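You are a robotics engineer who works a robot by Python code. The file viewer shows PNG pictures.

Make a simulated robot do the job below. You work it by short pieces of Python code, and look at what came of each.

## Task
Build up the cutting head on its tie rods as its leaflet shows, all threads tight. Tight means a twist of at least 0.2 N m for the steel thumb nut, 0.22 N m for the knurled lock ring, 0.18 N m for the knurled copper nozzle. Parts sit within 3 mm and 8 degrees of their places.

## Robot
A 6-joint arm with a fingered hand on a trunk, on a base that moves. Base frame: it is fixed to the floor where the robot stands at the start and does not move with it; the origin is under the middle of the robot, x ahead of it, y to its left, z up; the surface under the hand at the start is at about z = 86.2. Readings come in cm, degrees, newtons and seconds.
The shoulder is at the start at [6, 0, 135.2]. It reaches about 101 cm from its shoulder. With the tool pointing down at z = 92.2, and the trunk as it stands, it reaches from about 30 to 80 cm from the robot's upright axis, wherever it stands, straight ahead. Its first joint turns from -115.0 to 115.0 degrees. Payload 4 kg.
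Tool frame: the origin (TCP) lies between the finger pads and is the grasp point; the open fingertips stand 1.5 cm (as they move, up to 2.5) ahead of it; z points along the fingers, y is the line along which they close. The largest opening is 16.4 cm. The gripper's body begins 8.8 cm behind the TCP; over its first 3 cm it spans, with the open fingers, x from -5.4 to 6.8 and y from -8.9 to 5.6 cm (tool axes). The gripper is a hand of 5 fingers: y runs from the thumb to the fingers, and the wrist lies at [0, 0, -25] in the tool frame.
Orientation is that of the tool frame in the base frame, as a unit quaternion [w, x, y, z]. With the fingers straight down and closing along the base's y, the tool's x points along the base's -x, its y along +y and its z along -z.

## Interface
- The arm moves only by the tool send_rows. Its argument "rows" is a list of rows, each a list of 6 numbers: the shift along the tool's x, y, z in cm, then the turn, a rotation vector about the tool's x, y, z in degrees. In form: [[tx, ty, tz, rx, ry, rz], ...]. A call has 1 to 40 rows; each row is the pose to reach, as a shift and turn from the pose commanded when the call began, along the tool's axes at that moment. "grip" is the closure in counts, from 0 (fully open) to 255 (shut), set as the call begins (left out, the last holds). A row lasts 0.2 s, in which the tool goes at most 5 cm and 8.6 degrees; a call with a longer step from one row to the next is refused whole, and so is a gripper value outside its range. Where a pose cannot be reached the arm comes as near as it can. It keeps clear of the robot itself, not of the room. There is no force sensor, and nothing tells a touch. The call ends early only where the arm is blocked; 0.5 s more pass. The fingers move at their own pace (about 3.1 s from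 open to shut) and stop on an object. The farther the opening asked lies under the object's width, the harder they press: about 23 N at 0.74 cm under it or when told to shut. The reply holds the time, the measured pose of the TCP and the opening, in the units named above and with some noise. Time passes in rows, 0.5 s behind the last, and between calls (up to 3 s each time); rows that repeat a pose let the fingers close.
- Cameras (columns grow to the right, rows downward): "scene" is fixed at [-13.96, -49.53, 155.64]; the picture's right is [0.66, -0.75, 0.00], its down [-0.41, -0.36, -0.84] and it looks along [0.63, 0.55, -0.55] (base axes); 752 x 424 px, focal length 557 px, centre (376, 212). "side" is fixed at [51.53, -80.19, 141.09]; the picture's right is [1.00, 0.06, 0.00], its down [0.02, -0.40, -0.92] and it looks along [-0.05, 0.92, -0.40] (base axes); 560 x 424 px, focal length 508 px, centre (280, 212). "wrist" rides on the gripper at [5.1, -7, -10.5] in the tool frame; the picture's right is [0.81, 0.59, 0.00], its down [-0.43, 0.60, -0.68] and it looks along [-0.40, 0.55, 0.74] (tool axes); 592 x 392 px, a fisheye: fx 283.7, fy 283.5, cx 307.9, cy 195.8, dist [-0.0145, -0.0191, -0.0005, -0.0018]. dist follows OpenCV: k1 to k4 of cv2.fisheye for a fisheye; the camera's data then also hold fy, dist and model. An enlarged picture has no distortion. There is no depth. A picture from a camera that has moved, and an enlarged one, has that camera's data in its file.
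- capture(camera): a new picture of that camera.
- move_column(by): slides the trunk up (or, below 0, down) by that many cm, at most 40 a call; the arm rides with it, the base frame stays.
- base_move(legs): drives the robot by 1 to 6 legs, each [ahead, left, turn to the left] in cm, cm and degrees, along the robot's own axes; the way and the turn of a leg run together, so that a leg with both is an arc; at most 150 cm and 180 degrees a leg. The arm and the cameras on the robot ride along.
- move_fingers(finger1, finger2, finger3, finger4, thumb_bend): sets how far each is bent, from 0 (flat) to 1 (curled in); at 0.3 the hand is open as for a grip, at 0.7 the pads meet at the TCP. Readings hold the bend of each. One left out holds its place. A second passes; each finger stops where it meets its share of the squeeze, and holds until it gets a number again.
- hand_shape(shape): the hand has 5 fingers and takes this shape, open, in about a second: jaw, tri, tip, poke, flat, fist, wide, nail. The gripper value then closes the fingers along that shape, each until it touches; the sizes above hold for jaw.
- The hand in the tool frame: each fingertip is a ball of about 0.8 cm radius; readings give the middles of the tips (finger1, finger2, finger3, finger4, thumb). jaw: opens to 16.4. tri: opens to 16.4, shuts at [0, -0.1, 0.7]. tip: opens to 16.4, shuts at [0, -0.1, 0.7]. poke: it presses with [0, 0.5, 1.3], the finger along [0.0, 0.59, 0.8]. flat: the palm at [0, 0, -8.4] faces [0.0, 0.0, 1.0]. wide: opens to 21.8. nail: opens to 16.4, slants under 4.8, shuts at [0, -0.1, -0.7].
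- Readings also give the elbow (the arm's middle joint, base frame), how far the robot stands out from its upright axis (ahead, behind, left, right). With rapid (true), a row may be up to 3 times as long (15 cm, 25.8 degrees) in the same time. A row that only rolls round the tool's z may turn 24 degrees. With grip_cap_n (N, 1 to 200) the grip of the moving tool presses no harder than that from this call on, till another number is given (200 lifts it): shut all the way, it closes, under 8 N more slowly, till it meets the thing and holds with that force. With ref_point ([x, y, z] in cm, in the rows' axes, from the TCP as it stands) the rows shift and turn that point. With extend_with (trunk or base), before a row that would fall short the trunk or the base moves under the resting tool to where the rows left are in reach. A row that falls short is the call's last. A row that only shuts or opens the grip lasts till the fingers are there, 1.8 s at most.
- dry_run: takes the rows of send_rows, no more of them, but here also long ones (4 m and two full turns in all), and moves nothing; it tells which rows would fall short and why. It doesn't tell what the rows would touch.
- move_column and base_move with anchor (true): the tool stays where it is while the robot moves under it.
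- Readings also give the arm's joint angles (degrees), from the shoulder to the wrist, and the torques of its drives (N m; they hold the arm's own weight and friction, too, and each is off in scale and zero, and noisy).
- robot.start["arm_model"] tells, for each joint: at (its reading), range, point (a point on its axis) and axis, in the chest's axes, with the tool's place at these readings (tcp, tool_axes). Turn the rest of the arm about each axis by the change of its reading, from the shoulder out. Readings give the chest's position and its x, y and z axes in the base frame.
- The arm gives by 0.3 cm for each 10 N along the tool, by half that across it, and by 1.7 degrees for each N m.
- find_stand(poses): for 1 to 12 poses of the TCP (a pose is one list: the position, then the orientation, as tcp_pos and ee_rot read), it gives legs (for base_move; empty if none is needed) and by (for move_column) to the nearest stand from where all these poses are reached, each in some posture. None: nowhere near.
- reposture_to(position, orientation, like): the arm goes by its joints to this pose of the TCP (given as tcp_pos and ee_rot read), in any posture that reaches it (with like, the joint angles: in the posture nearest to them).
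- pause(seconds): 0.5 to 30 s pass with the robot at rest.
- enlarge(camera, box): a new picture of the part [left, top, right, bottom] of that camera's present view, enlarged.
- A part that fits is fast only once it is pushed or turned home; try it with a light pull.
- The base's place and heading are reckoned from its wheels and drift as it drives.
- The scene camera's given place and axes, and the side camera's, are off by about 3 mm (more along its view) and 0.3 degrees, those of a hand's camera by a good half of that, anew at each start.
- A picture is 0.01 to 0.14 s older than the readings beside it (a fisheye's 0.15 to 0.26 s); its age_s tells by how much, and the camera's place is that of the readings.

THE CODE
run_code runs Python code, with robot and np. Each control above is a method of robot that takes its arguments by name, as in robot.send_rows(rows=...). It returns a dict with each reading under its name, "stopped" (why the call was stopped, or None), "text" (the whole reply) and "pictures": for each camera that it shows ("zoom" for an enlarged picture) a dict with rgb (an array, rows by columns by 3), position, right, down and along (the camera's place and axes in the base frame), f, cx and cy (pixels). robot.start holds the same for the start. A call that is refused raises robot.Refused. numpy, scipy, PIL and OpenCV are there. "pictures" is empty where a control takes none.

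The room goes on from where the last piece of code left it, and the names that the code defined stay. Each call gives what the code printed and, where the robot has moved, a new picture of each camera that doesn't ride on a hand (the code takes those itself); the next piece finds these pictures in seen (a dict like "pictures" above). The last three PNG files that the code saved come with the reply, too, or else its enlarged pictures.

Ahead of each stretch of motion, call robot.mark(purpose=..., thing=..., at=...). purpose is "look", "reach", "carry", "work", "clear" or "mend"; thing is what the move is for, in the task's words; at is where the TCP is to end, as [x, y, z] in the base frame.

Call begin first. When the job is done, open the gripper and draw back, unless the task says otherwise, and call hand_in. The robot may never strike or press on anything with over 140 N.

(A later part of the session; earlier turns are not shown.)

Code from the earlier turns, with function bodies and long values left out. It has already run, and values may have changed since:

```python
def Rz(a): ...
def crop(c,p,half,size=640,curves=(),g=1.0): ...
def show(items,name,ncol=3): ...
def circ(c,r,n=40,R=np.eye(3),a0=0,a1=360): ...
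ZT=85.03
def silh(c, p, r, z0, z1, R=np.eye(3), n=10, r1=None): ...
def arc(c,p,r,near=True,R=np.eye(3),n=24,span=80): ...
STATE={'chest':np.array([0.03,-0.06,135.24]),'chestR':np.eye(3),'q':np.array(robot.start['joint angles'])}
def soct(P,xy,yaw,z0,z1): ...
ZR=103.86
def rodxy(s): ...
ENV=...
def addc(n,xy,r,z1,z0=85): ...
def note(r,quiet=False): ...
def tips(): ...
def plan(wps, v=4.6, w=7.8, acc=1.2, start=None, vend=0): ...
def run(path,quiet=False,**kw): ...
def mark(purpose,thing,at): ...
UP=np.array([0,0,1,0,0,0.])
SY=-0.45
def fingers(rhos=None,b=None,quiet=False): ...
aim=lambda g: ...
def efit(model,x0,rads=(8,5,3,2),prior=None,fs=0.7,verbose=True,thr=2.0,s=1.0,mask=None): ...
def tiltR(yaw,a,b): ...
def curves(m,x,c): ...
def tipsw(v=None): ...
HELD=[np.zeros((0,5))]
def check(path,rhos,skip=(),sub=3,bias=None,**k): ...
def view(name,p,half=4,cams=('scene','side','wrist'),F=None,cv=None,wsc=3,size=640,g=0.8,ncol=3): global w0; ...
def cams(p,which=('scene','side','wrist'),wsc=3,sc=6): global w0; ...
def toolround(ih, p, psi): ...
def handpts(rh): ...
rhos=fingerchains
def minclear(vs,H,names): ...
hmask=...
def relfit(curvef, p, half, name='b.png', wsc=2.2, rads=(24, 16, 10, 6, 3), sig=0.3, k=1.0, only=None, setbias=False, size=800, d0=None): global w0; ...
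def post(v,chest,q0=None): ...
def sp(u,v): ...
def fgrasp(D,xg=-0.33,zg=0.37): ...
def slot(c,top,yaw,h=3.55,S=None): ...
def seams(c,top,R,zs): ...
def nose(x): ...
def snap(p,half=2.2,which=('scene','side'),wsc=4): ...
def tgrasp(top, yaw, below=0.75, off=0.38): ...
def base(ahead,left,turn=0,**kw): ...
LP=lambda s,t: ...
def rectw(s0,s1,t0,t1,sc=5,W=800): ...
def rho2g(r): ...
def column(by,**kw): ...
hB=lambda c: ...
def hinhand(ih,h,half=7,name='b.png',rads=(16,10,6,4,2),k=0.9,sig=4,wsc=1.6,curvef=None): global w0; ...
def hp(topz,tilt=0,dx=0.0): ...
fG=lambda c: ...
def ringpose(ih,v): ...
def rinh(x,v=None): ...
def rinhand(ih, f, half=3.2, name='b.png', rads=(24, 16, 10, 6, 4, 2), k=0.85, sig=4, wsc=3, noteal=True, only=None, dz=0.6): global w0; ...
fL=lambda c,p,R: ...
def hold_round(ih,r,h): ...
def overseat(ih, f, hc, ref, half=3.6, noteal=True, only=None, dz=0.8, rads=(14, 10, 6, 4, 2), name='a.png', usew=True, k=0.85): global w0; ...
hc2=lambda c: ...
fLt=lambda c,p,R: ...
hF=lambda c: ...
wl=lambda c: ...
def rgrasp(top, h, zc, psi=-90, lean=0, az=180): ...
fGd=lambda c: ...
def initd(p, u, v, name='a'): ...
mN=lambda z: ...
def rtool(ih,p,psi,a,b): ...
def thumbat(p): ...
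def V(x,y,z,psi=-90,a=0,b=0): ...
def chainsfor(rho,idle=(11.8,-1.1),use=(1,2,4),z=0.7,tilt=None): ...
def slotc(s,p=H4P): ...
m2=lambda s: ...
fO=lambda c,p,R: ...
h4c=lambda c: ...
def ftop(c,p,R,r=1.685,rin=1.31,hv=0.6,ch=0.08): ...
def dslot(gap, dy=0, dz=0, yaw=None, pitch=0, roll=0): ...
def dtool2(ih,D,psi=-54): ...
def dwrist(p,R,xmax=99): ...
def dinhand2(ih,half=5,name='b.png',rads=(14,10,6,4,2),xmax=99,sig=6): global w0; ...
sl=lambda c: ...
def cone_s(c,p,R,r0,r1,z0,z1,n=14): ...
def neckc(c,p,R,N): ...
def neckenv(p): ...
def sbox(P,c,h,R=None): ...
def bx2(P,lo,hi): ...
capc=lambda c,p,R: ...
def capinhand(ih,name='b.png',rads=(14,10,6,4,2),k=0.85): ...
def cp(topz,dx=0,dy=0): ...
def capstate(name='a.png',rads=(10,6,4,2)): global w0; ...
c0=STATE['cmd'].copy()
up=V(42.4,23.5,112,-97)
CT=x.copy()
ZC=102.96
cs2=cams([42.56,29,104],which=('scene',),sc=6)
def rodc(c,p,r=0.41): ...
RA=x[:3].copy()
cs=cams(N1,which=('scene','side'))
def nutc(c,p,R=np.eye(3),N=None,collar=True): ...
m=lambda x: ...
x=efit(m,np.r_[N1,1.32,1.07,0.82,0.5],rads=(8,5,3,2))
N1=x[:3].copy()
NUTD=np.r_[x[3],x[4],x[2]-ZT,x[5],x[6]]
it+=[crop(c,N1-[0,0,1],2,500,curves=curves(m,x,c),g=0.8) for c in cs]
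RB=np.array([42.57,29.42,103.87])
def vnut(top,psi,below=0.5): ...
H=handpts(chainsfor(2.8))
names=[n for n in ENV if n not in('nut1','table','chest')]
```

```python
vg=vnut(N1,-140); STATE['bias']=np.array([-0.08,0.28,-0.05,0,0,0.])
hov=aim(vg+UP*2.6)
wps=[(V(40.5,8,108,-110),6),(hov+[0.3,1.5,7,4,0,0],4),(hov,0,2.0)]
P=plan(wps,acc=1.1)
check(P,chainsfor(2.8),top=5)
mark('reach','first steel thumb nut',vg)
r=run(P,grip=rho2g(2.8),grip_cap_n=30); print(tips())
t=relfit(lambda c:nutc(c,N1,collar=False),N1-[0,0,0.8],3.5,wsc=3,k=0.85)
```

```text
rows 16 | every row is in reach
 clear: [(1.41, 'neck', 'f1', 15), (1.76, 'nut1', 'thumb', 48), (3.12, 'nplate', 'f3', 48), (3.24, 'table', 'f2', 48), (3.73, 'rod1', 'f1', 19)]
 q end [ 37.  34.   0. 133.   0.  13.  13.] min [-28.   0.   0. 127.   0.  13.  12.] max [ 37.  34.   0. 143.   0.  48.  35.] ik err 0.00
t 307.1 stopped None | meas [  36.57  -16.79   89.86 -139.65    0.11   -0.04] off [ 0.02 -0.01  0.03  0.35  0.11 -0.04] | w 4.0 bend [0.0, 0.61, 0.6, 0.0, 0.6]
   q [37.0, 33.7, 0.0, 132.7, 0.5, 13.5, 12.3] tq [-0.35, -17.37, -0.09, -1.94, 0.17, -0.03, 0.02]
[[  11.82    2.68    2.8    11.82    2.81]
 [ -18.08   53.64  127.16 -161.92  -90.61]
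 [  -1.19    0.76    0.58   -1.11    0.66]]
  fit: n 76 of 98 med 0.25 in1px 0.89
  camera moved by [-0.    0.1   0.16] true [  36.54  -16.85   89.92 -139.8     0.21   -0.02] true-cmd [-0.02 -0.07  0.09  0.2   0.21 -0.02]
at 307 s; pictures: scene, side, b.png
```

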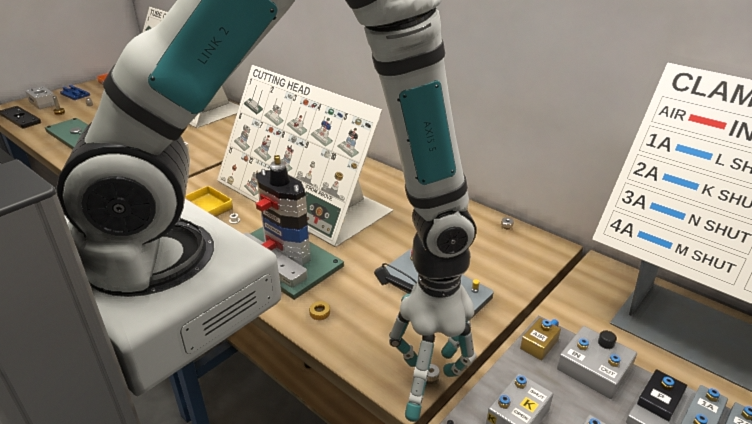

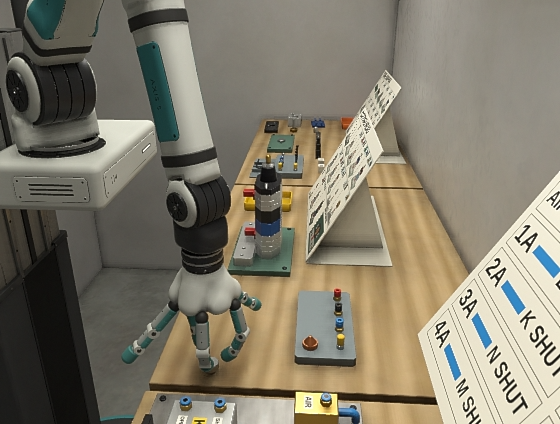

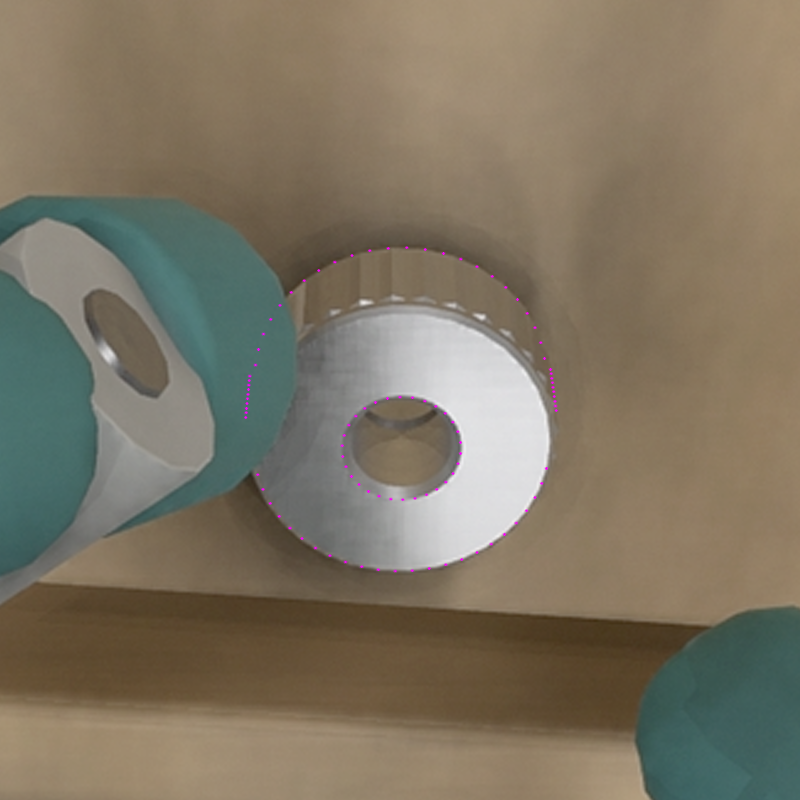

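```python
STATE['bias']=np.array([-0.02,-0.08,0.04,0.2,0.1,0.])
g=aim(vg)
r=run(plan([(g+UP*1.4,0.5,1.0),(g,0,0.8)],acc=0.6),grip_cap_n=9)
t=relfit(lambda c:nutc(c,N1,collar=False),N1-[0,0,0.8],3.5,wsc=3,k=0.85)
F=tipsw(t)-N1; print(np.c_[np.hypot(F[:,0],F[:,1]),F].round(2))
cs=view('a.png',N1-[0,0,0.5],half=4.5,cams=('scene','side'),F=tipsw(t),size=800)
```

```text
t 308.4 stopped None | meas [  36.65  -16.4    87.11 -140.23    0.15    0.07] off [ 0.16  0.02 -0.03 -0.03  0.25  0.07] | w 4.0 bend [0.0, 0.61, 0.6, 0.0, 0.6]
   q [36.5, 38.4, 0.0, 131.5, 0.6, 10.0, 13.2] tq [-0.36, -18.16, 0.27, -1.12, 0.19, 0.01, -0.08]
  fit: n 86 of 98 med 0.26 in1px 0.90
  camera moved by [0.03 0.13 0.24] true [  36.5   -16.31   87.41 -140.21    0.13   -0.04] true-cmd [ 0.01  0.11  0.27 -0.01  0.23 -0.04]
[[ 11.99   6.31  10.2    1.65]
 [  2.67   2.63  -0.45  -0.32]
 [  2.61   0.16  -2.61  -0.15]
 [ 11.73 -10.96  -4.19   1.52]
 [  2.94  -1.79   2.33  -0.23]]
at 308 s; pictures: scene, side, b.png, a.png
```

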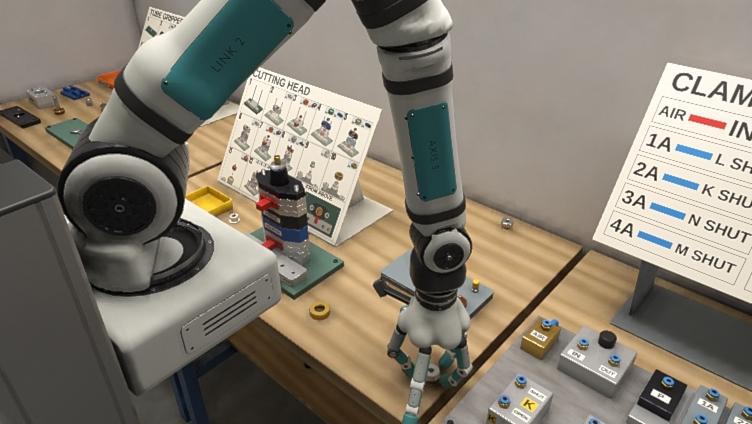

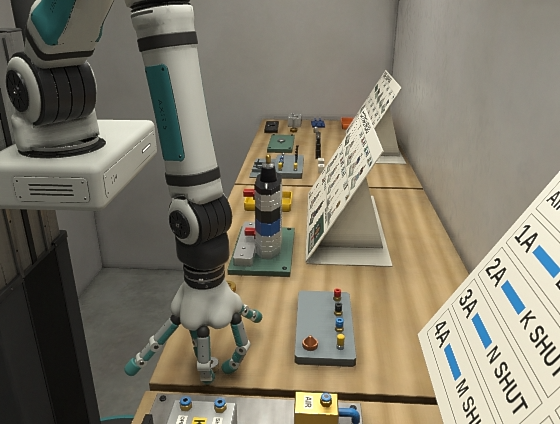

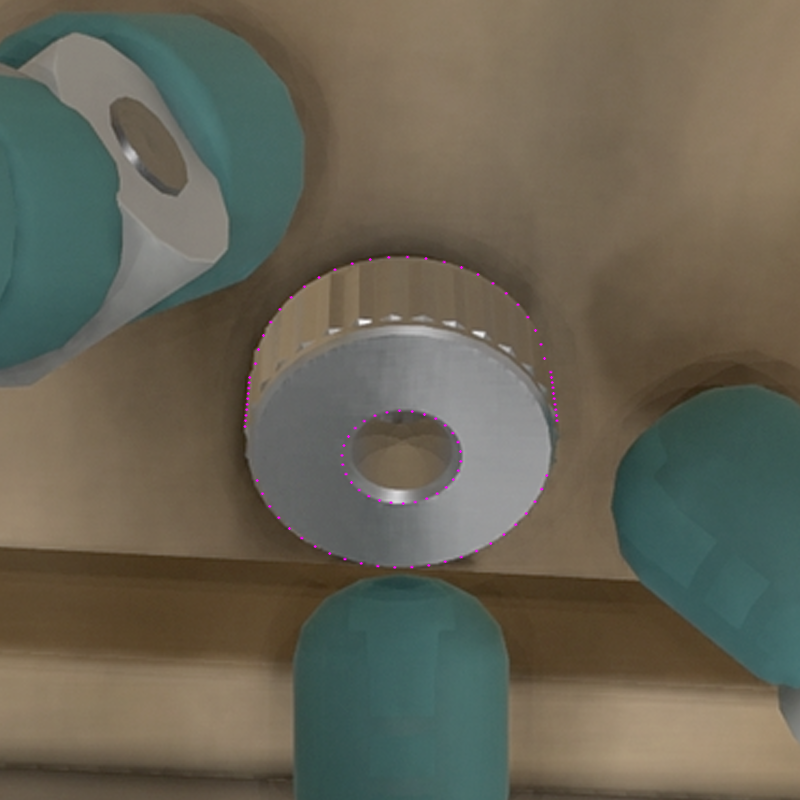

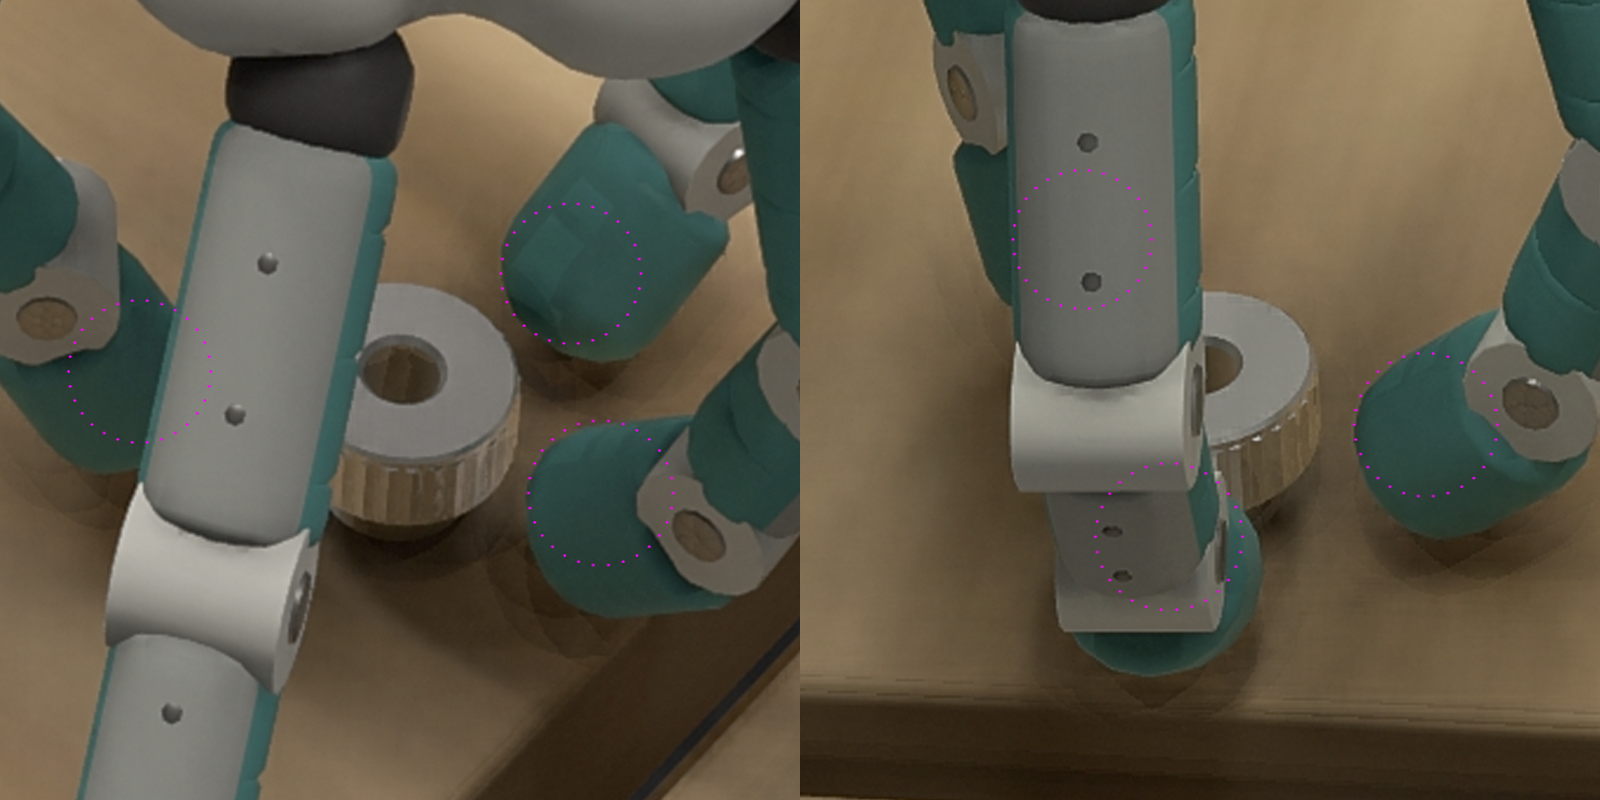

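```python
STATE['bias']=np.array([0.03,-0.08,0.0,0,0.1,0.])
r=fingers([None,1.45,1.45,None,1.45])
NUTW=NUTD*[0.982,1,1,1,0.982]
fN=lambda c,p,R:nutc(c,p,R,N=NUTW if c['cam']=='wrist' else NUTD,collar=c['cam']!='wrist')
ih=rinh(np.r_[N1,0,0]); ih=rinhand(ih,fN,half=2.8)
```

```text
t 309.7 stopped None | meas [  36.64  -16.38   87.12 -140.23    0.15    0.07] off [ 0.15  0.04 -0.02 -0.03  0.25  0.07] | w 10.05 bend [0.0, 0.64, 0.63, 0.0, 0.66]
   q [36.5, 38.3, 0.0, 131.6, 0.6, 10.0, 13.2] tq [-0.45, -17.9, 0.23, -1.13, 0.09, 0.04, 0.05]
[[  11.82    2.14    2.21   11.82    1.78]
 [ -18.08   55.27  124.12 -161.92  -89.36]
 [  -1.19    0.73    0.67   -1.11    0.79]]
  fit: n 71 of 98 med 0.26 in1px 0.92
  tips on part: r [11.8   2.14  2.22 11.86  1.78] z [ 1.28 -0.66 -0.63  0.89 -0.81] 
  in an upright hand: [ 0.02  0.   -0.01  0.44  1.4 ]
at 310 s; pictures: scene, side, b.png
```

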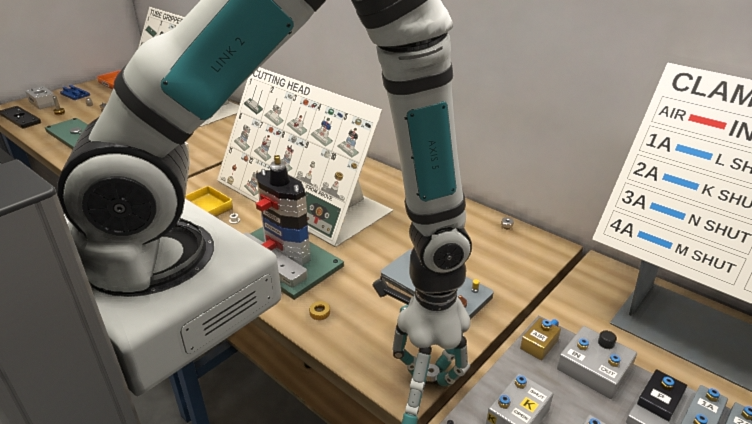

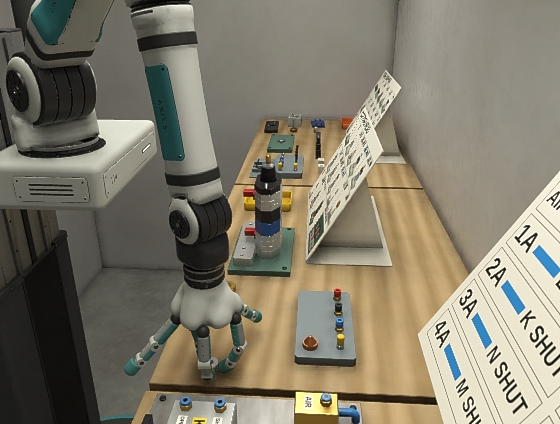

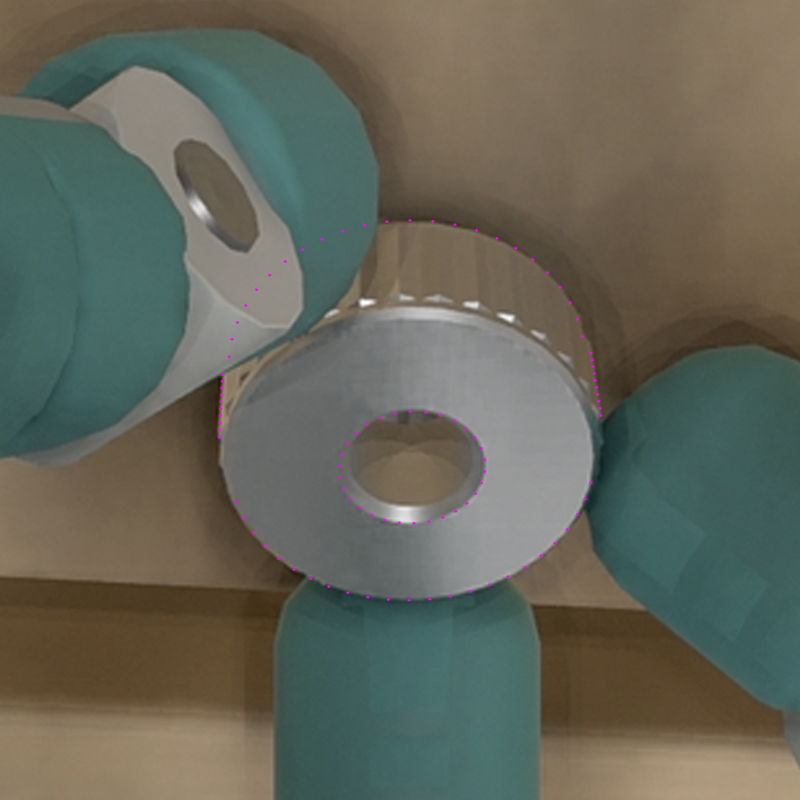

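```python
ENV.pop('nut1'); c0=STATE['cmd'].copy()
mark('carry','first steel thumb nut',np.r_[RA[:2],105.9])
r=run(np.vstack([c0,c0,plan([(c0+UP*3,0,1.2)],acc=0.5)])); print(tips())
ih=rinhand(ih,fN,half=2.8); hold_round(ih,1.33,1.94)
STATE['bias']=np.array([-0.08,0.22,0.0,0,0,0.])
hv=toolround(ih,RA+[0,0,1.94+0.5],-72); print(hv)
c0=STATE['cmd'].copy()
wps=[(c0+[0.5,2,9,5,0,0],5),(V(42.3,10,112,-80),6),(aim(hv)+[0,-0.6,4,0,0,0],2,2.5),(aim(hv),0,1.3)]
P=plan(wps,acc=1.0)
check(P,rhos(),top=6)
```

```text
t 311.4 stopped None | meas [  36.55  -16.49   90.09 -140.12    0.11   -0.04] off [ 0.06 -0.07 -0.05  0.08  0.21 -0.04] | w 10.09 bend [0.0, 0.63, 0.62, 0.0, 0.66]
   q [36.6, 33.1, 0.0, 133.1, 0.5, 13.6, 13.2] tq [-0.28, -16.43, 0.39, -1.57, 0.19, 0.08, -0.04]
[[  11.82    2.03    2.27   11.82    1.5 ]
 [ -18.08   55.22  124.04 -161.92  -90.  ]
 [  -1.19    0.91    0.97   -1.11    0.59]]
  fit: n 62 of 98 med 0.34 in1px 0.92
  tips on part: r [11.94  1.94  2.19 11.92  1.62] z [ 0.73 -0.62 -0.63  0.79 -0.69] 
  in an upright hand: [ 0.13 -0.15 -0.11  5.78  4.37]
[ 42.32  19.77 106.39 -72.    -0.35  -7.24]
 rows 18 | every row is in reach
 clear: [(0.5, 'rod1', 'held', 54), (0.58, 'neck', 'f2', 54), (1.41, 'stack', 'held', 54), (2.9, 'table', 'held', 0), (3.85, 'nplate', 'f3', 0), (4.38, 'drawerB', 'held', 54)]
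 q end [-24.   5.   0. 137.  -2.  30.   8.] min [-24.  -2.   0. 133.  -2.  14.   1.] max [ 36.  33.   0. 141.  -0.  45.  14.] ik err 0.00
at 311 s; pictures: scene, side, b.png
```

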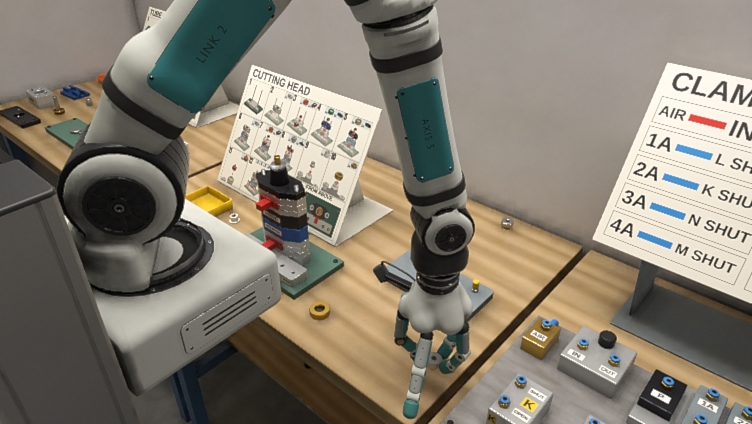

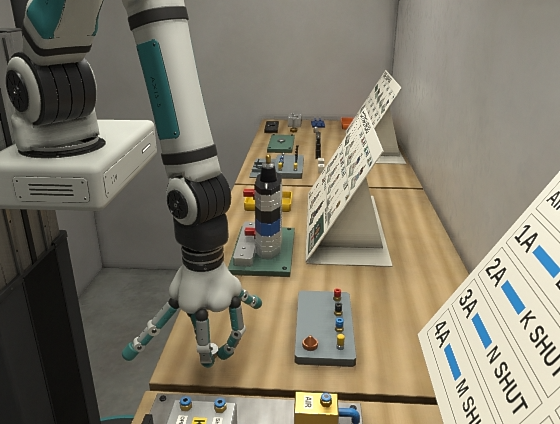

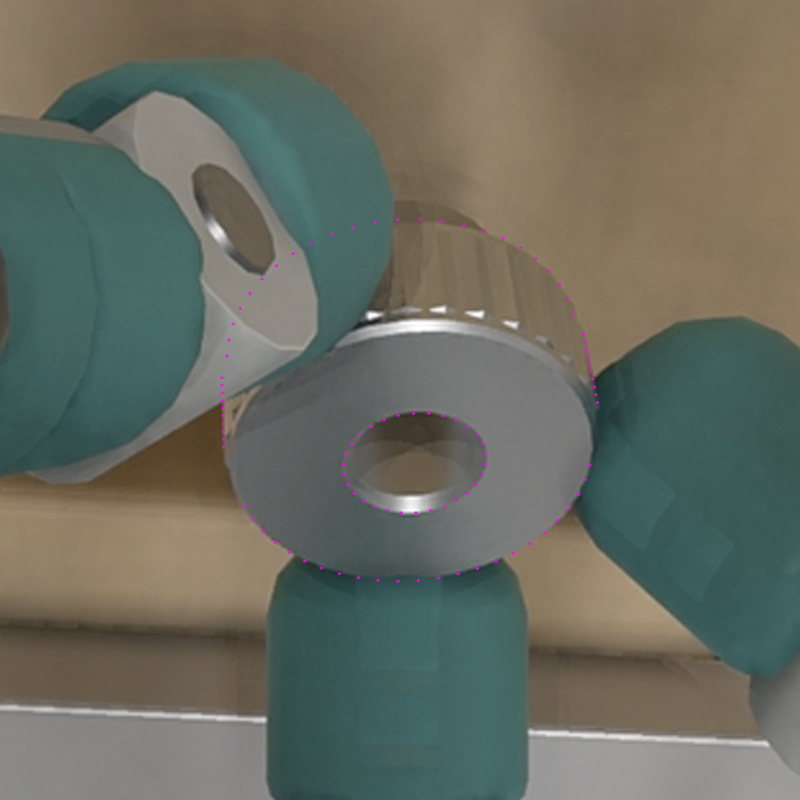

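```python
r=robot.pause(seconds=1.0); note(r); print(tips())
ih=rinhand(ih,fN,half=2.8)
```

```text
t 312.4 stopped None | meas [  36.55  -16.48   90.06 -140.12    0.04    0.11] off [ 0.06 -0.06 -0.08  0.08  0.14  0.11] | w 10.09 bend [0.0, 0.63, 0.62, 0.0, 0.66]
   q [36.6, 33.2, 0.0, 133.1, 0.5, 13.6, 13.2] tq [-0.75, -16.58, 0.14, -1.31, 0.18, 0.0, 0.01]
[[  11.82    2.03    2.27   11.82    1.5 ]
 [ -18.08   55.22  124.04 -161.92  -90.  ]
 [  -1.19    0.91    0.97   -1.11    0.59]]
  fit: n 59 of 98 med 0.31 in1px 0.93
  tips on part: r [11.94  1.94  2.18 11.92  1.63] z [ 0.73 -0.61 -0.62  0.78 -0.69] 
  in an upright hand: [ 0.13 -0.16 -0.11  5.92  4.5 ]
at 312 s; pictures: scene, side, b.png
```

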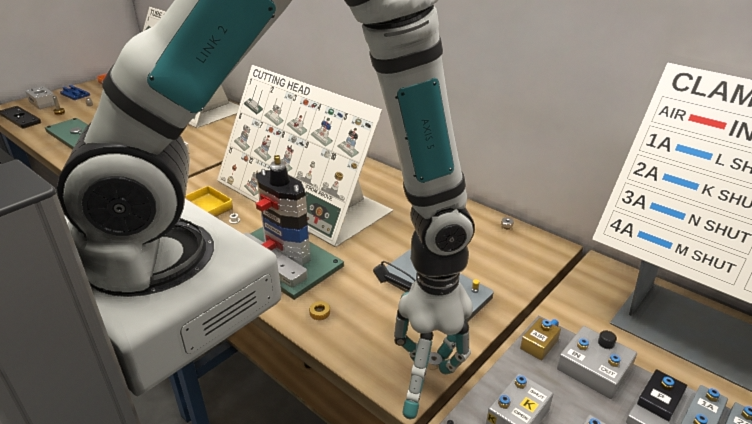

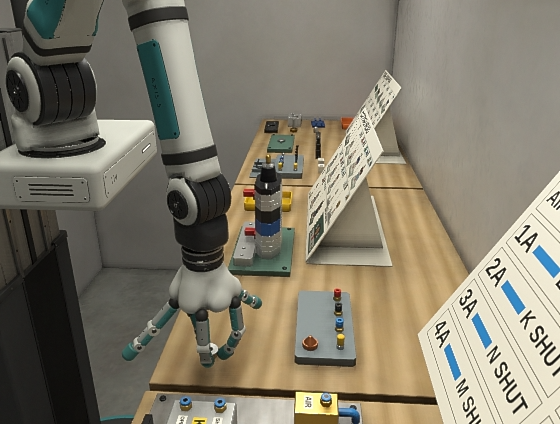

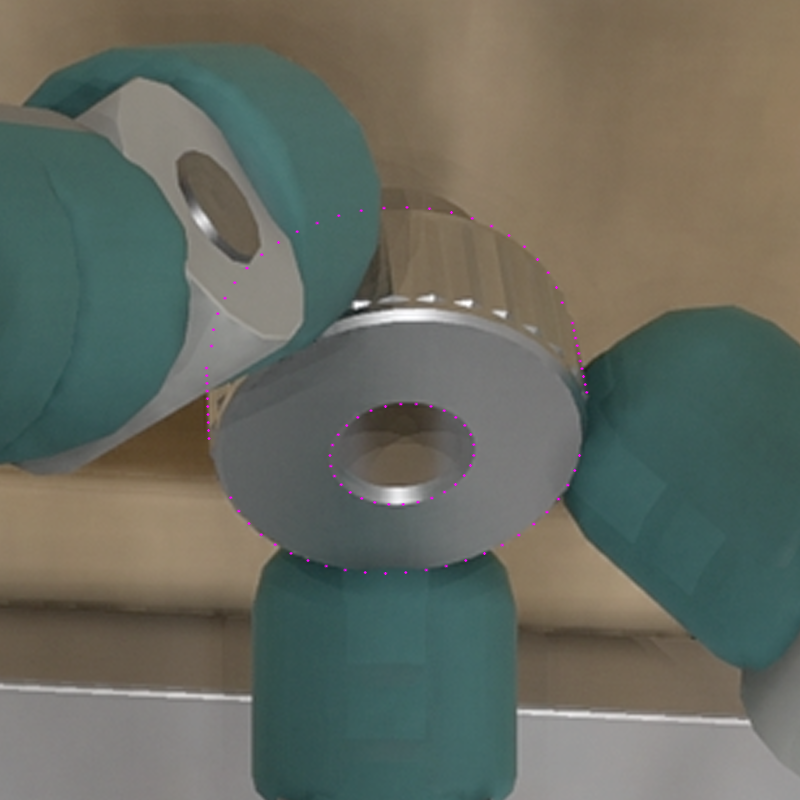

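```python
hold_round(ih,1.33,1.94); Hh=handpts(rhos())
for z in (105.8,105.4): print(z,[(p,minclear([toolround(ih,np.r_[RA[:2],z],p)],Hh,['neck','rod2'])) for p in (-69,-72,-75,-90,-108,-125,-138,-141,-144,-147)])
hv=toolround(ih,RA+[0,0,1.94+0.5],-74); print(hv)
c0=STATE['cmd'].copy()
wps=[(c0+[0.5,2,9,5,0,0],5),(V(42.3,10,112,-82,0,-5),6),(aim(hv)+[0,-0.6,4,0,0,0],2,2.5),(aim(hv),0,1.3)]
P=plan(wps,acc=1.0)
check(P,rhos(),top=4)
r=run(P)
ih=rinhand(ih,fN,half=2.8)
capfix=lambda c:capc(c,CT[:3],Rz(CT[3]))
x=overseat(ih,fN,capfix,RA+[0,0,1.94],half=3.2,dz=1.3)
```

```text
105.8 [(-69, (0.27, 'neck', 'f2')), (-72, (0.4, 'neck', 'f2')), (-75, (0.54, 'neck', 'f2')), (-90, (1.28, 'neck', 'f2')), (-108, (1.66, 'neck', 'held')), (-125, (1.44, 'neck', 'thumb')), (-138, (0.84, 'neck', 'thumb')), (-141, (0.67, 'neck', 'thumb')), (-144, (0.5, 'neck', 'thumb')), (-147, (0.32, 'neck', 'thumb'))]
105.4 [(-69, (0.17, 'neck', 'f2')), (-72, (0.31, 'neck', 'f2')), (-75, (0.46, 'neck', 'f2')), (-90, (1.22, 'neck', 'f2')), (-108, (1.61, 'neck', 'held')), (-125, (1.4, 'neck', 'thumb')), (-138, (0.75, 'neck', 'thumb')), (-141, (0.58, 'neck', 'thumb')), (-144, (0.42, 'neck', 'thumb')), (-147, (0.25, 'neck', 'thumb'))]
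[ 42.31  19.77 106.4  -74.    -0.33  -7.43]
 rows 18 | every row is in reach
 clear: [(0.5, 'rod1', 'held', 54), (0.66, 'neck', 'f2', 54), (1.41, 'stack', 'held', 54), (2.89, 'table', 'held', 0)]
 q end [-24.   5.   0. 138.  -3.  30.  10.] min [-24.  -5.   0. 133.  -3.  13.   3.] max [ 36.  33.   0. 143.  -0.  40.  14.] ik err 0.00
t 317.0 stopped None | meas [ 42.25  19.69 106.42 -74.2   -0.45  -7.39] off [-0.14  0.14  0.02 -0.2  -0.12  0.05] | w 10.09 bend [0.0, 0.63, 0.62, 0.0, 0.66]
   q [-23.7, 4.5, 0.0, 137.9, -2.9, 30.3, 10.4] tq [0.41, -12.2, -0.02, -4.03, 0.27, -0.21, -0.04]
  fit: n 55 of 98 med 0.27 in1px 0.96
  tips on part: r [11.97  1.93  2.14 11.91  1.66] z [ 0.81 -0.58 -0.61  0.76 -0.66] 
  in an upright hand: [ 0.23  0.04 -0.14 -1.92  6.99]
  fit: n 449 of 672 med 0.49 in1px 0.80
  part [0.14 0.15 0.31] tilt [ 0.57 -0.69] | hand true-cmd [-0.11  0.42 -0.03]
at 317 s; pictures: scene, side, b.png, a.png
```

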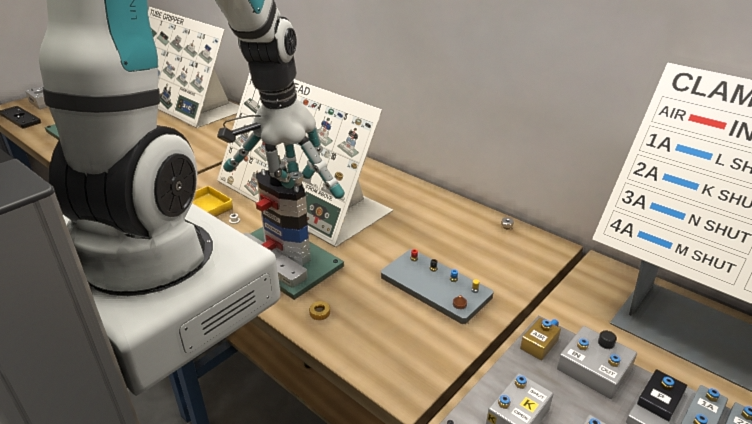

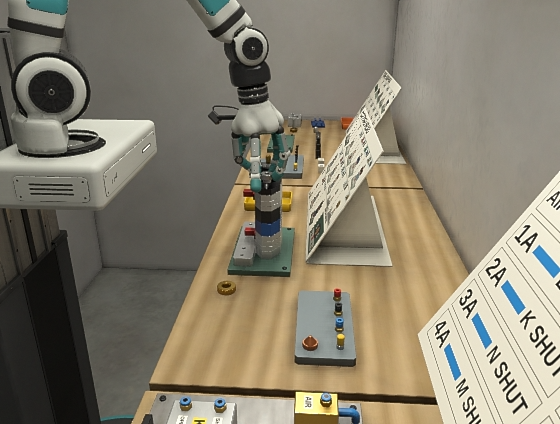

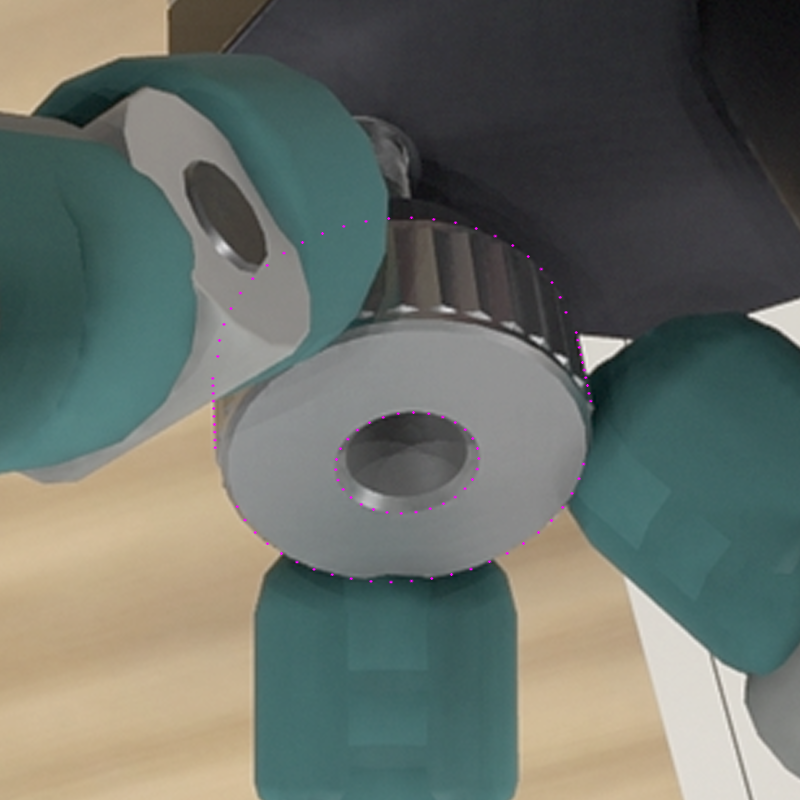

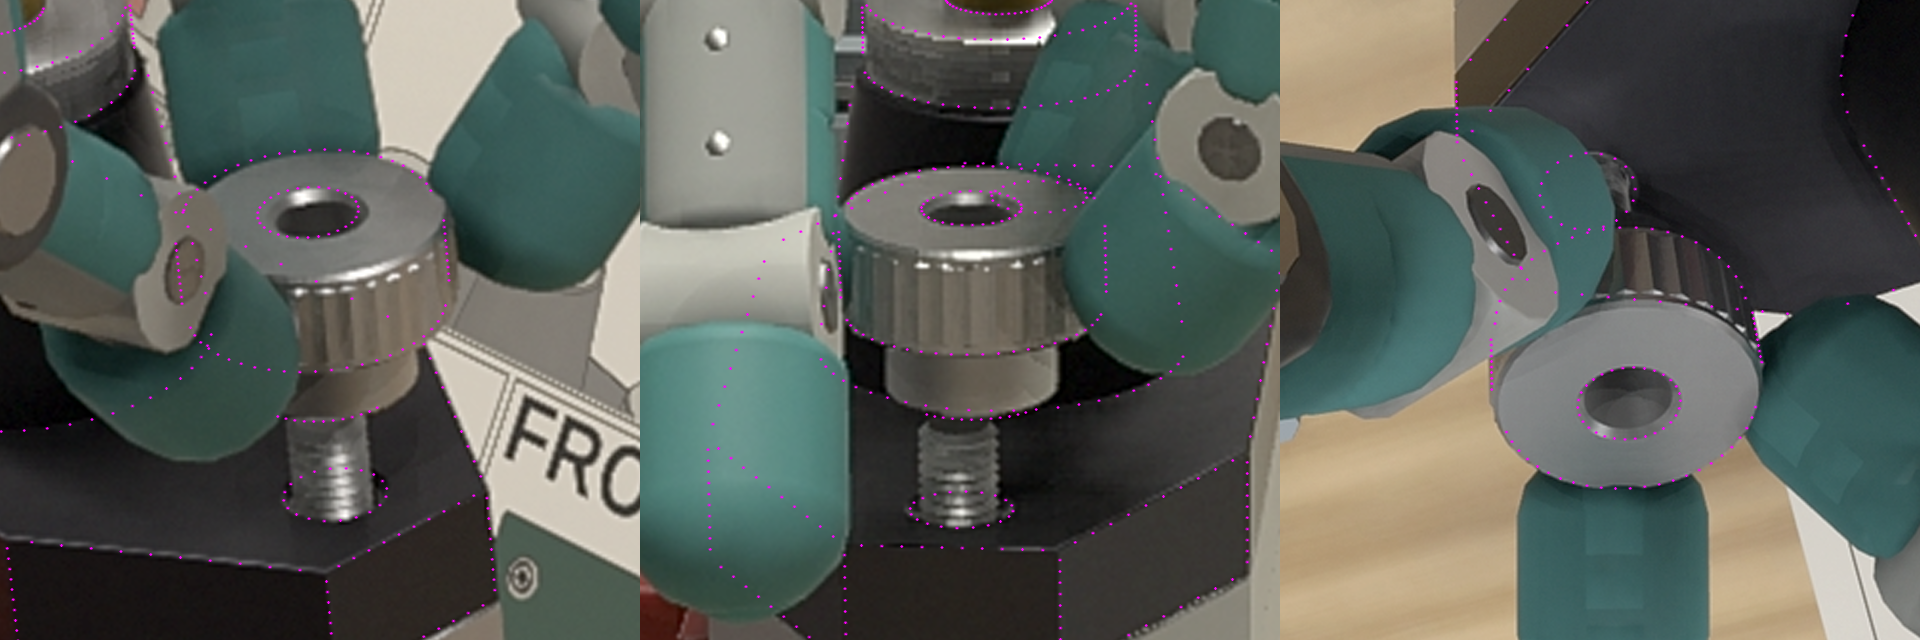

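```python
STATE['bias']=np.array([-0.1,0.36,-0.08,0,0,0.]); ih=rinh(x)
NUTD[3]=0.86
g=STATE['cmd']+[-0.13,-0.11,-0.2,0,0,0]
r=run(plan([(g,0,0.3)],acc=0.4))
def nutfix(x0,name='a.png',which=('scene','side'),rads=(10,6,4,2),sig=1.0,ref=None,half=2.6,collar=True):
    # the nut from the standing cameras alone
    cs=cams(x0[:3]-[0,0,1.2],which=which)
    def m(x):
        R=tiltR(0,x[3],x[4]); p=x[:3]
        return [(c,cv) for c in cs for cv in nutc(c,p,R,collar=collar)+(silh(c,p,NUTD[3],-1.85,-1.3,R) if collar else [])]
    x=efit(m,x0[:5],rads=rads,prior=lambda x:np.r_[(x[3:5]-x0[3:5])/sig,(x[:3]-x0[:3])/0.5],mask=hmask(k=0.85))
    ref=RA if ref is None else ref; foot=x[:3]-tiltR(0,x[3],x[4])[:,2]*1.94
    print('  nut top',x[:3].round(3),'tilt',x[3:5],'| foot - rod tip',(foot-ref).round(3),'foot - cap',round(foot[2]-ZC,3))
    if name: show([crop(c,x[:3]-[0,0,1.3],half,800,curves=curves(m,x,c),g=0.7) for c in cs],name)
    return x
x=nutfix(ringpose(ih,STATE['cmd']+STATE['bias']))
```

```text
t 317.8 stopped None | meas [ 42.31  19.5  106.22 -74.2   -0.45  -7.39] off [ 0.05  0.06  0.02 -0.2  -0.12  0.05] | w 10.09 bend [0.0, 0.63, 0.62, 0.0, 0.66]
   q [-23.5, 4.7, 0.0, 138.2, -2.9, 29.8, 10.3] tq [-0.71, -12.37, 0.27, -4.18, 0.04, -0.18, 0.02]
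  fit: n 139 of 260 med 0.34 in1px 0.86
  nut top [ 42.57  19.66 105.89] tilt [ 0.15 -0.13] | foot - rod tip [ 0.05 -0.17  0.08] foot - cap 0.992
at 318 s; pictures: scene, side, a.png
```

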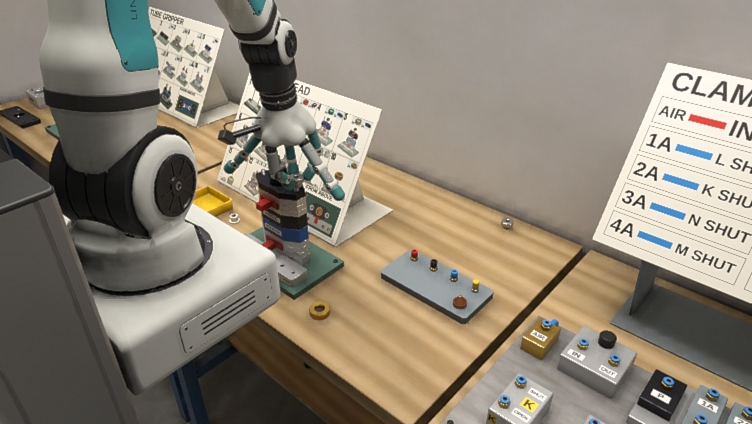

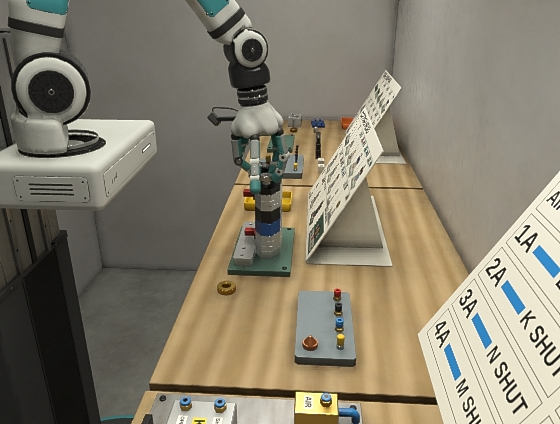

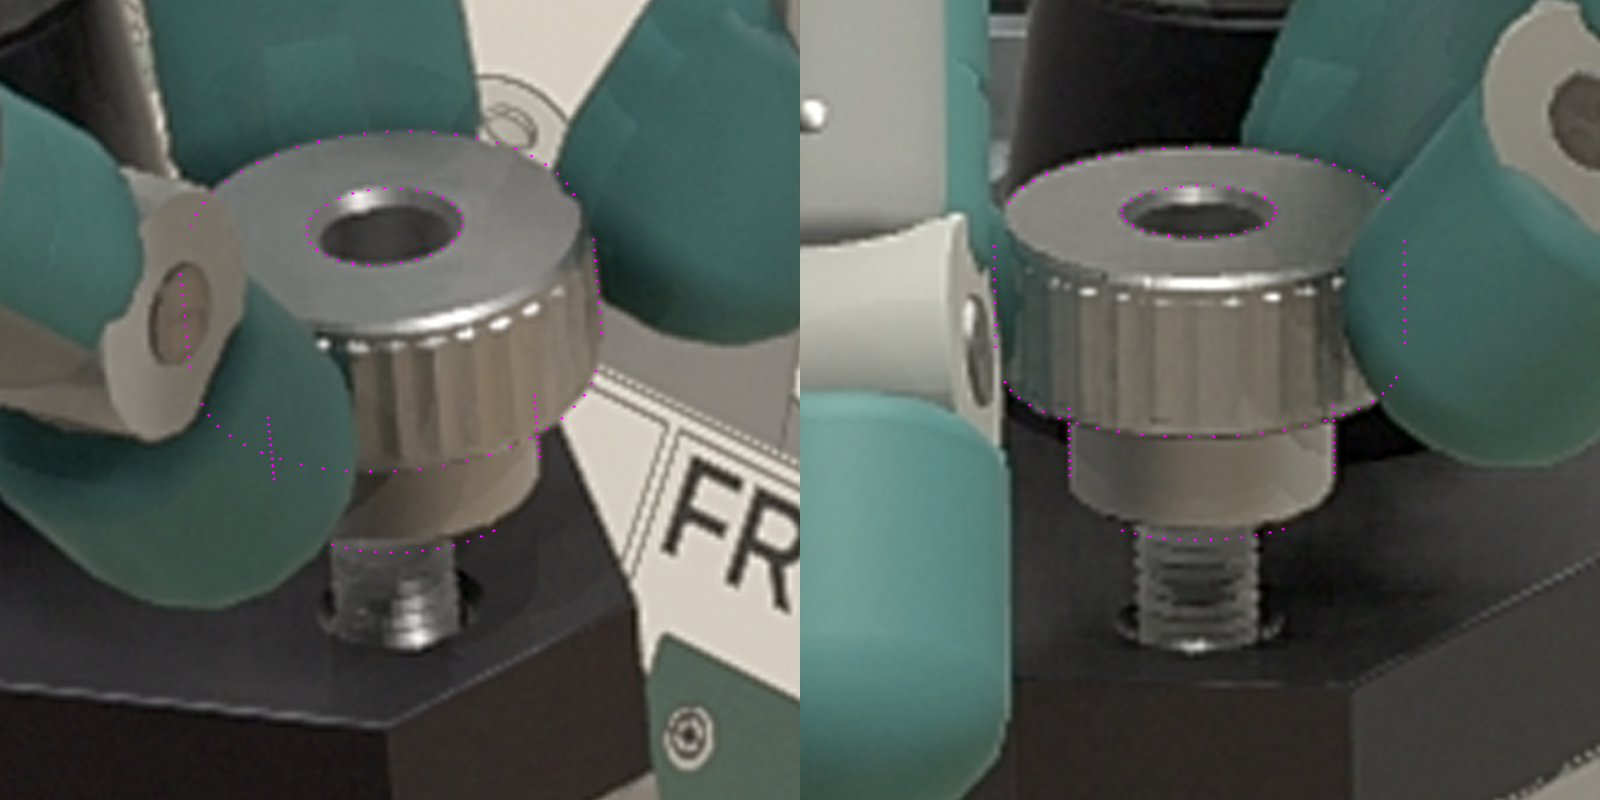

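```python
NUTD[2]=1.87
g=STATE['cmd']+[-0.02,0.11,-0.12,0,0,0]
r=run(plan([(g,0,0.3)],acc=0.4))
x=nutfix(x+[-0.02,0.13,-0.1,0,0])
```

```text
t 318.4 stopped None | meas [ 42.24  19.55 106.09 -74.2   -0.45  -7.39] off [-0.   -0.    0.01 -0.2  -0.12  0.05] | w 10.09 bend [0.0, 0.63, 0.62, 0.0, 0.66]
   q [-23.6, 4.9, 0.0, 138.2, -2.9, 29.6, 10.4] tq [-0.21, -11.56, 0.2, -4.31, 0.09, -0.18, 0.03]
  fit: n 149 of 260 med 0.25 in1px 0.96
  nut top [ 42.56  19.71 105.81] tilt [0.13 0.23] | foot - rod tip [ 0.03 -0.12 -0.01] foot - cap 0.907
at 318 s; pictures: scene, side, a.png
```

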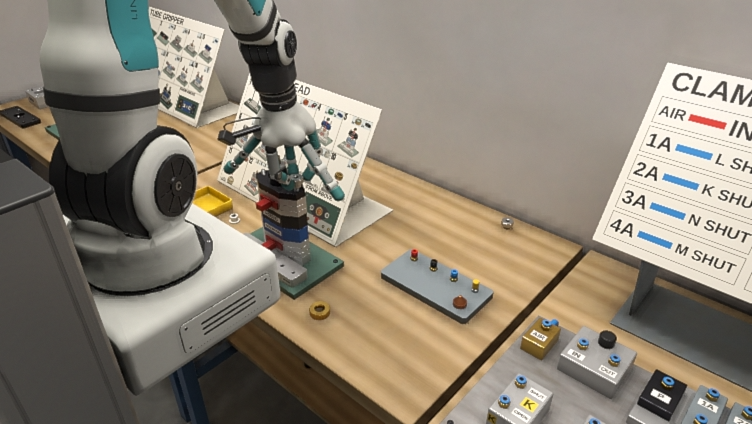

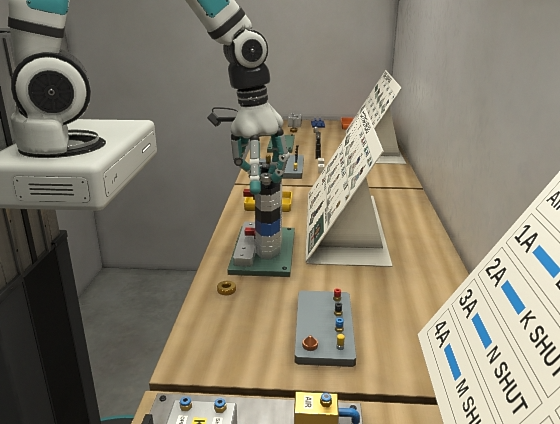

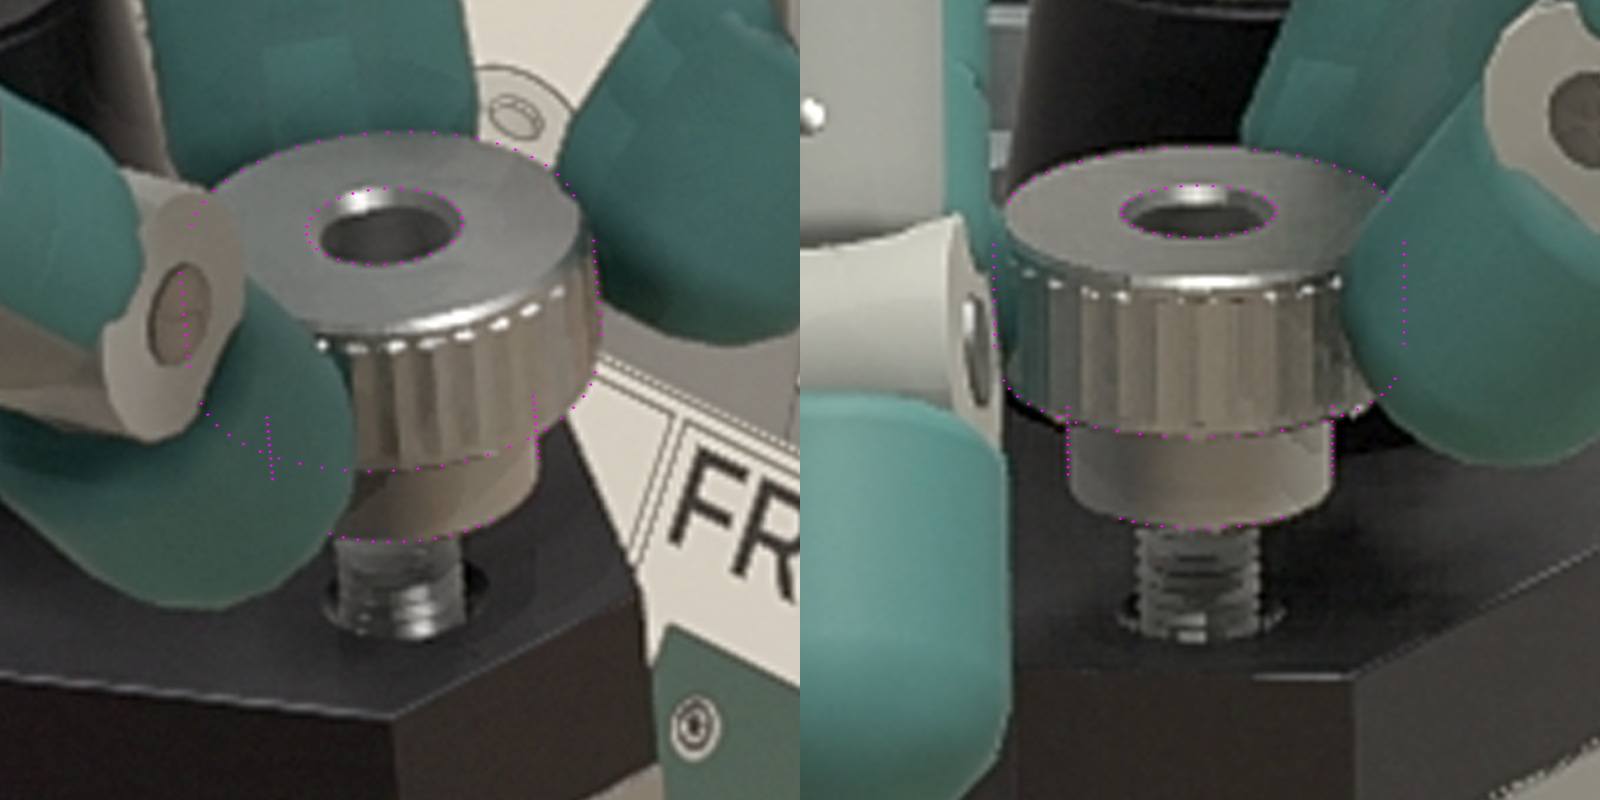

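```python
print(STATE['cmd'],STATE['r']['clock'])
HN=1.87
c0=STATE['cmd'].copy(); g=c0+[-0.02,0.10,-0.36,0,0,0]
r=run([c0+[-0.02,0.10,-0.03,0,0,0],c0+[-0.02,0.10,-0.14,0,0,0],c0+[-0.02,0.10,-0.26,0,0,0],g])
x=nutfix(x+[-0.02,0.1,-0.25,0,0]); print('foot above cap',x[2]-HN-ZC); print(tips())
```

```text
[ 42.24  19.55 106.08 -74.    -0.33  -7.43] 318.4
t 319.4 stopped None | meas [ 42.33  19.69 105.82 -74.2   -0.45  -7.39] off [ 0.11  0.04  0.1  -0.2  -0.12  0.05] | w 10.09 bend [0.0, 0.63, 0.62, 0.0, 0.66]
   q [-23.7, 5.4, 0.0, 138.1, -3.0, 29.2, 10.6] tq [-0.27, -11.87, 0.0, -4.69, 0.22, -0.46, -0.07]
  fit: n 144 of 260 med 0.29 in1px 0.93
  nut top [ 42.58  19.83 105.51] tilt [0.29 0.9 ] | foot - rod tip [ 0.03  0.01 -0.3 ] foot - cap 0.613
foot above cap 0.682286123787577
[[  11.82    2.11    2.27   11.82    1.5 ]
 [ -18.08   52.32  124.04 -161.92  -90.  ]
 [  -1.19    0.94    0.97   -1.11    0.59]]
at 319 s; pictures: scene, side, a.png
```

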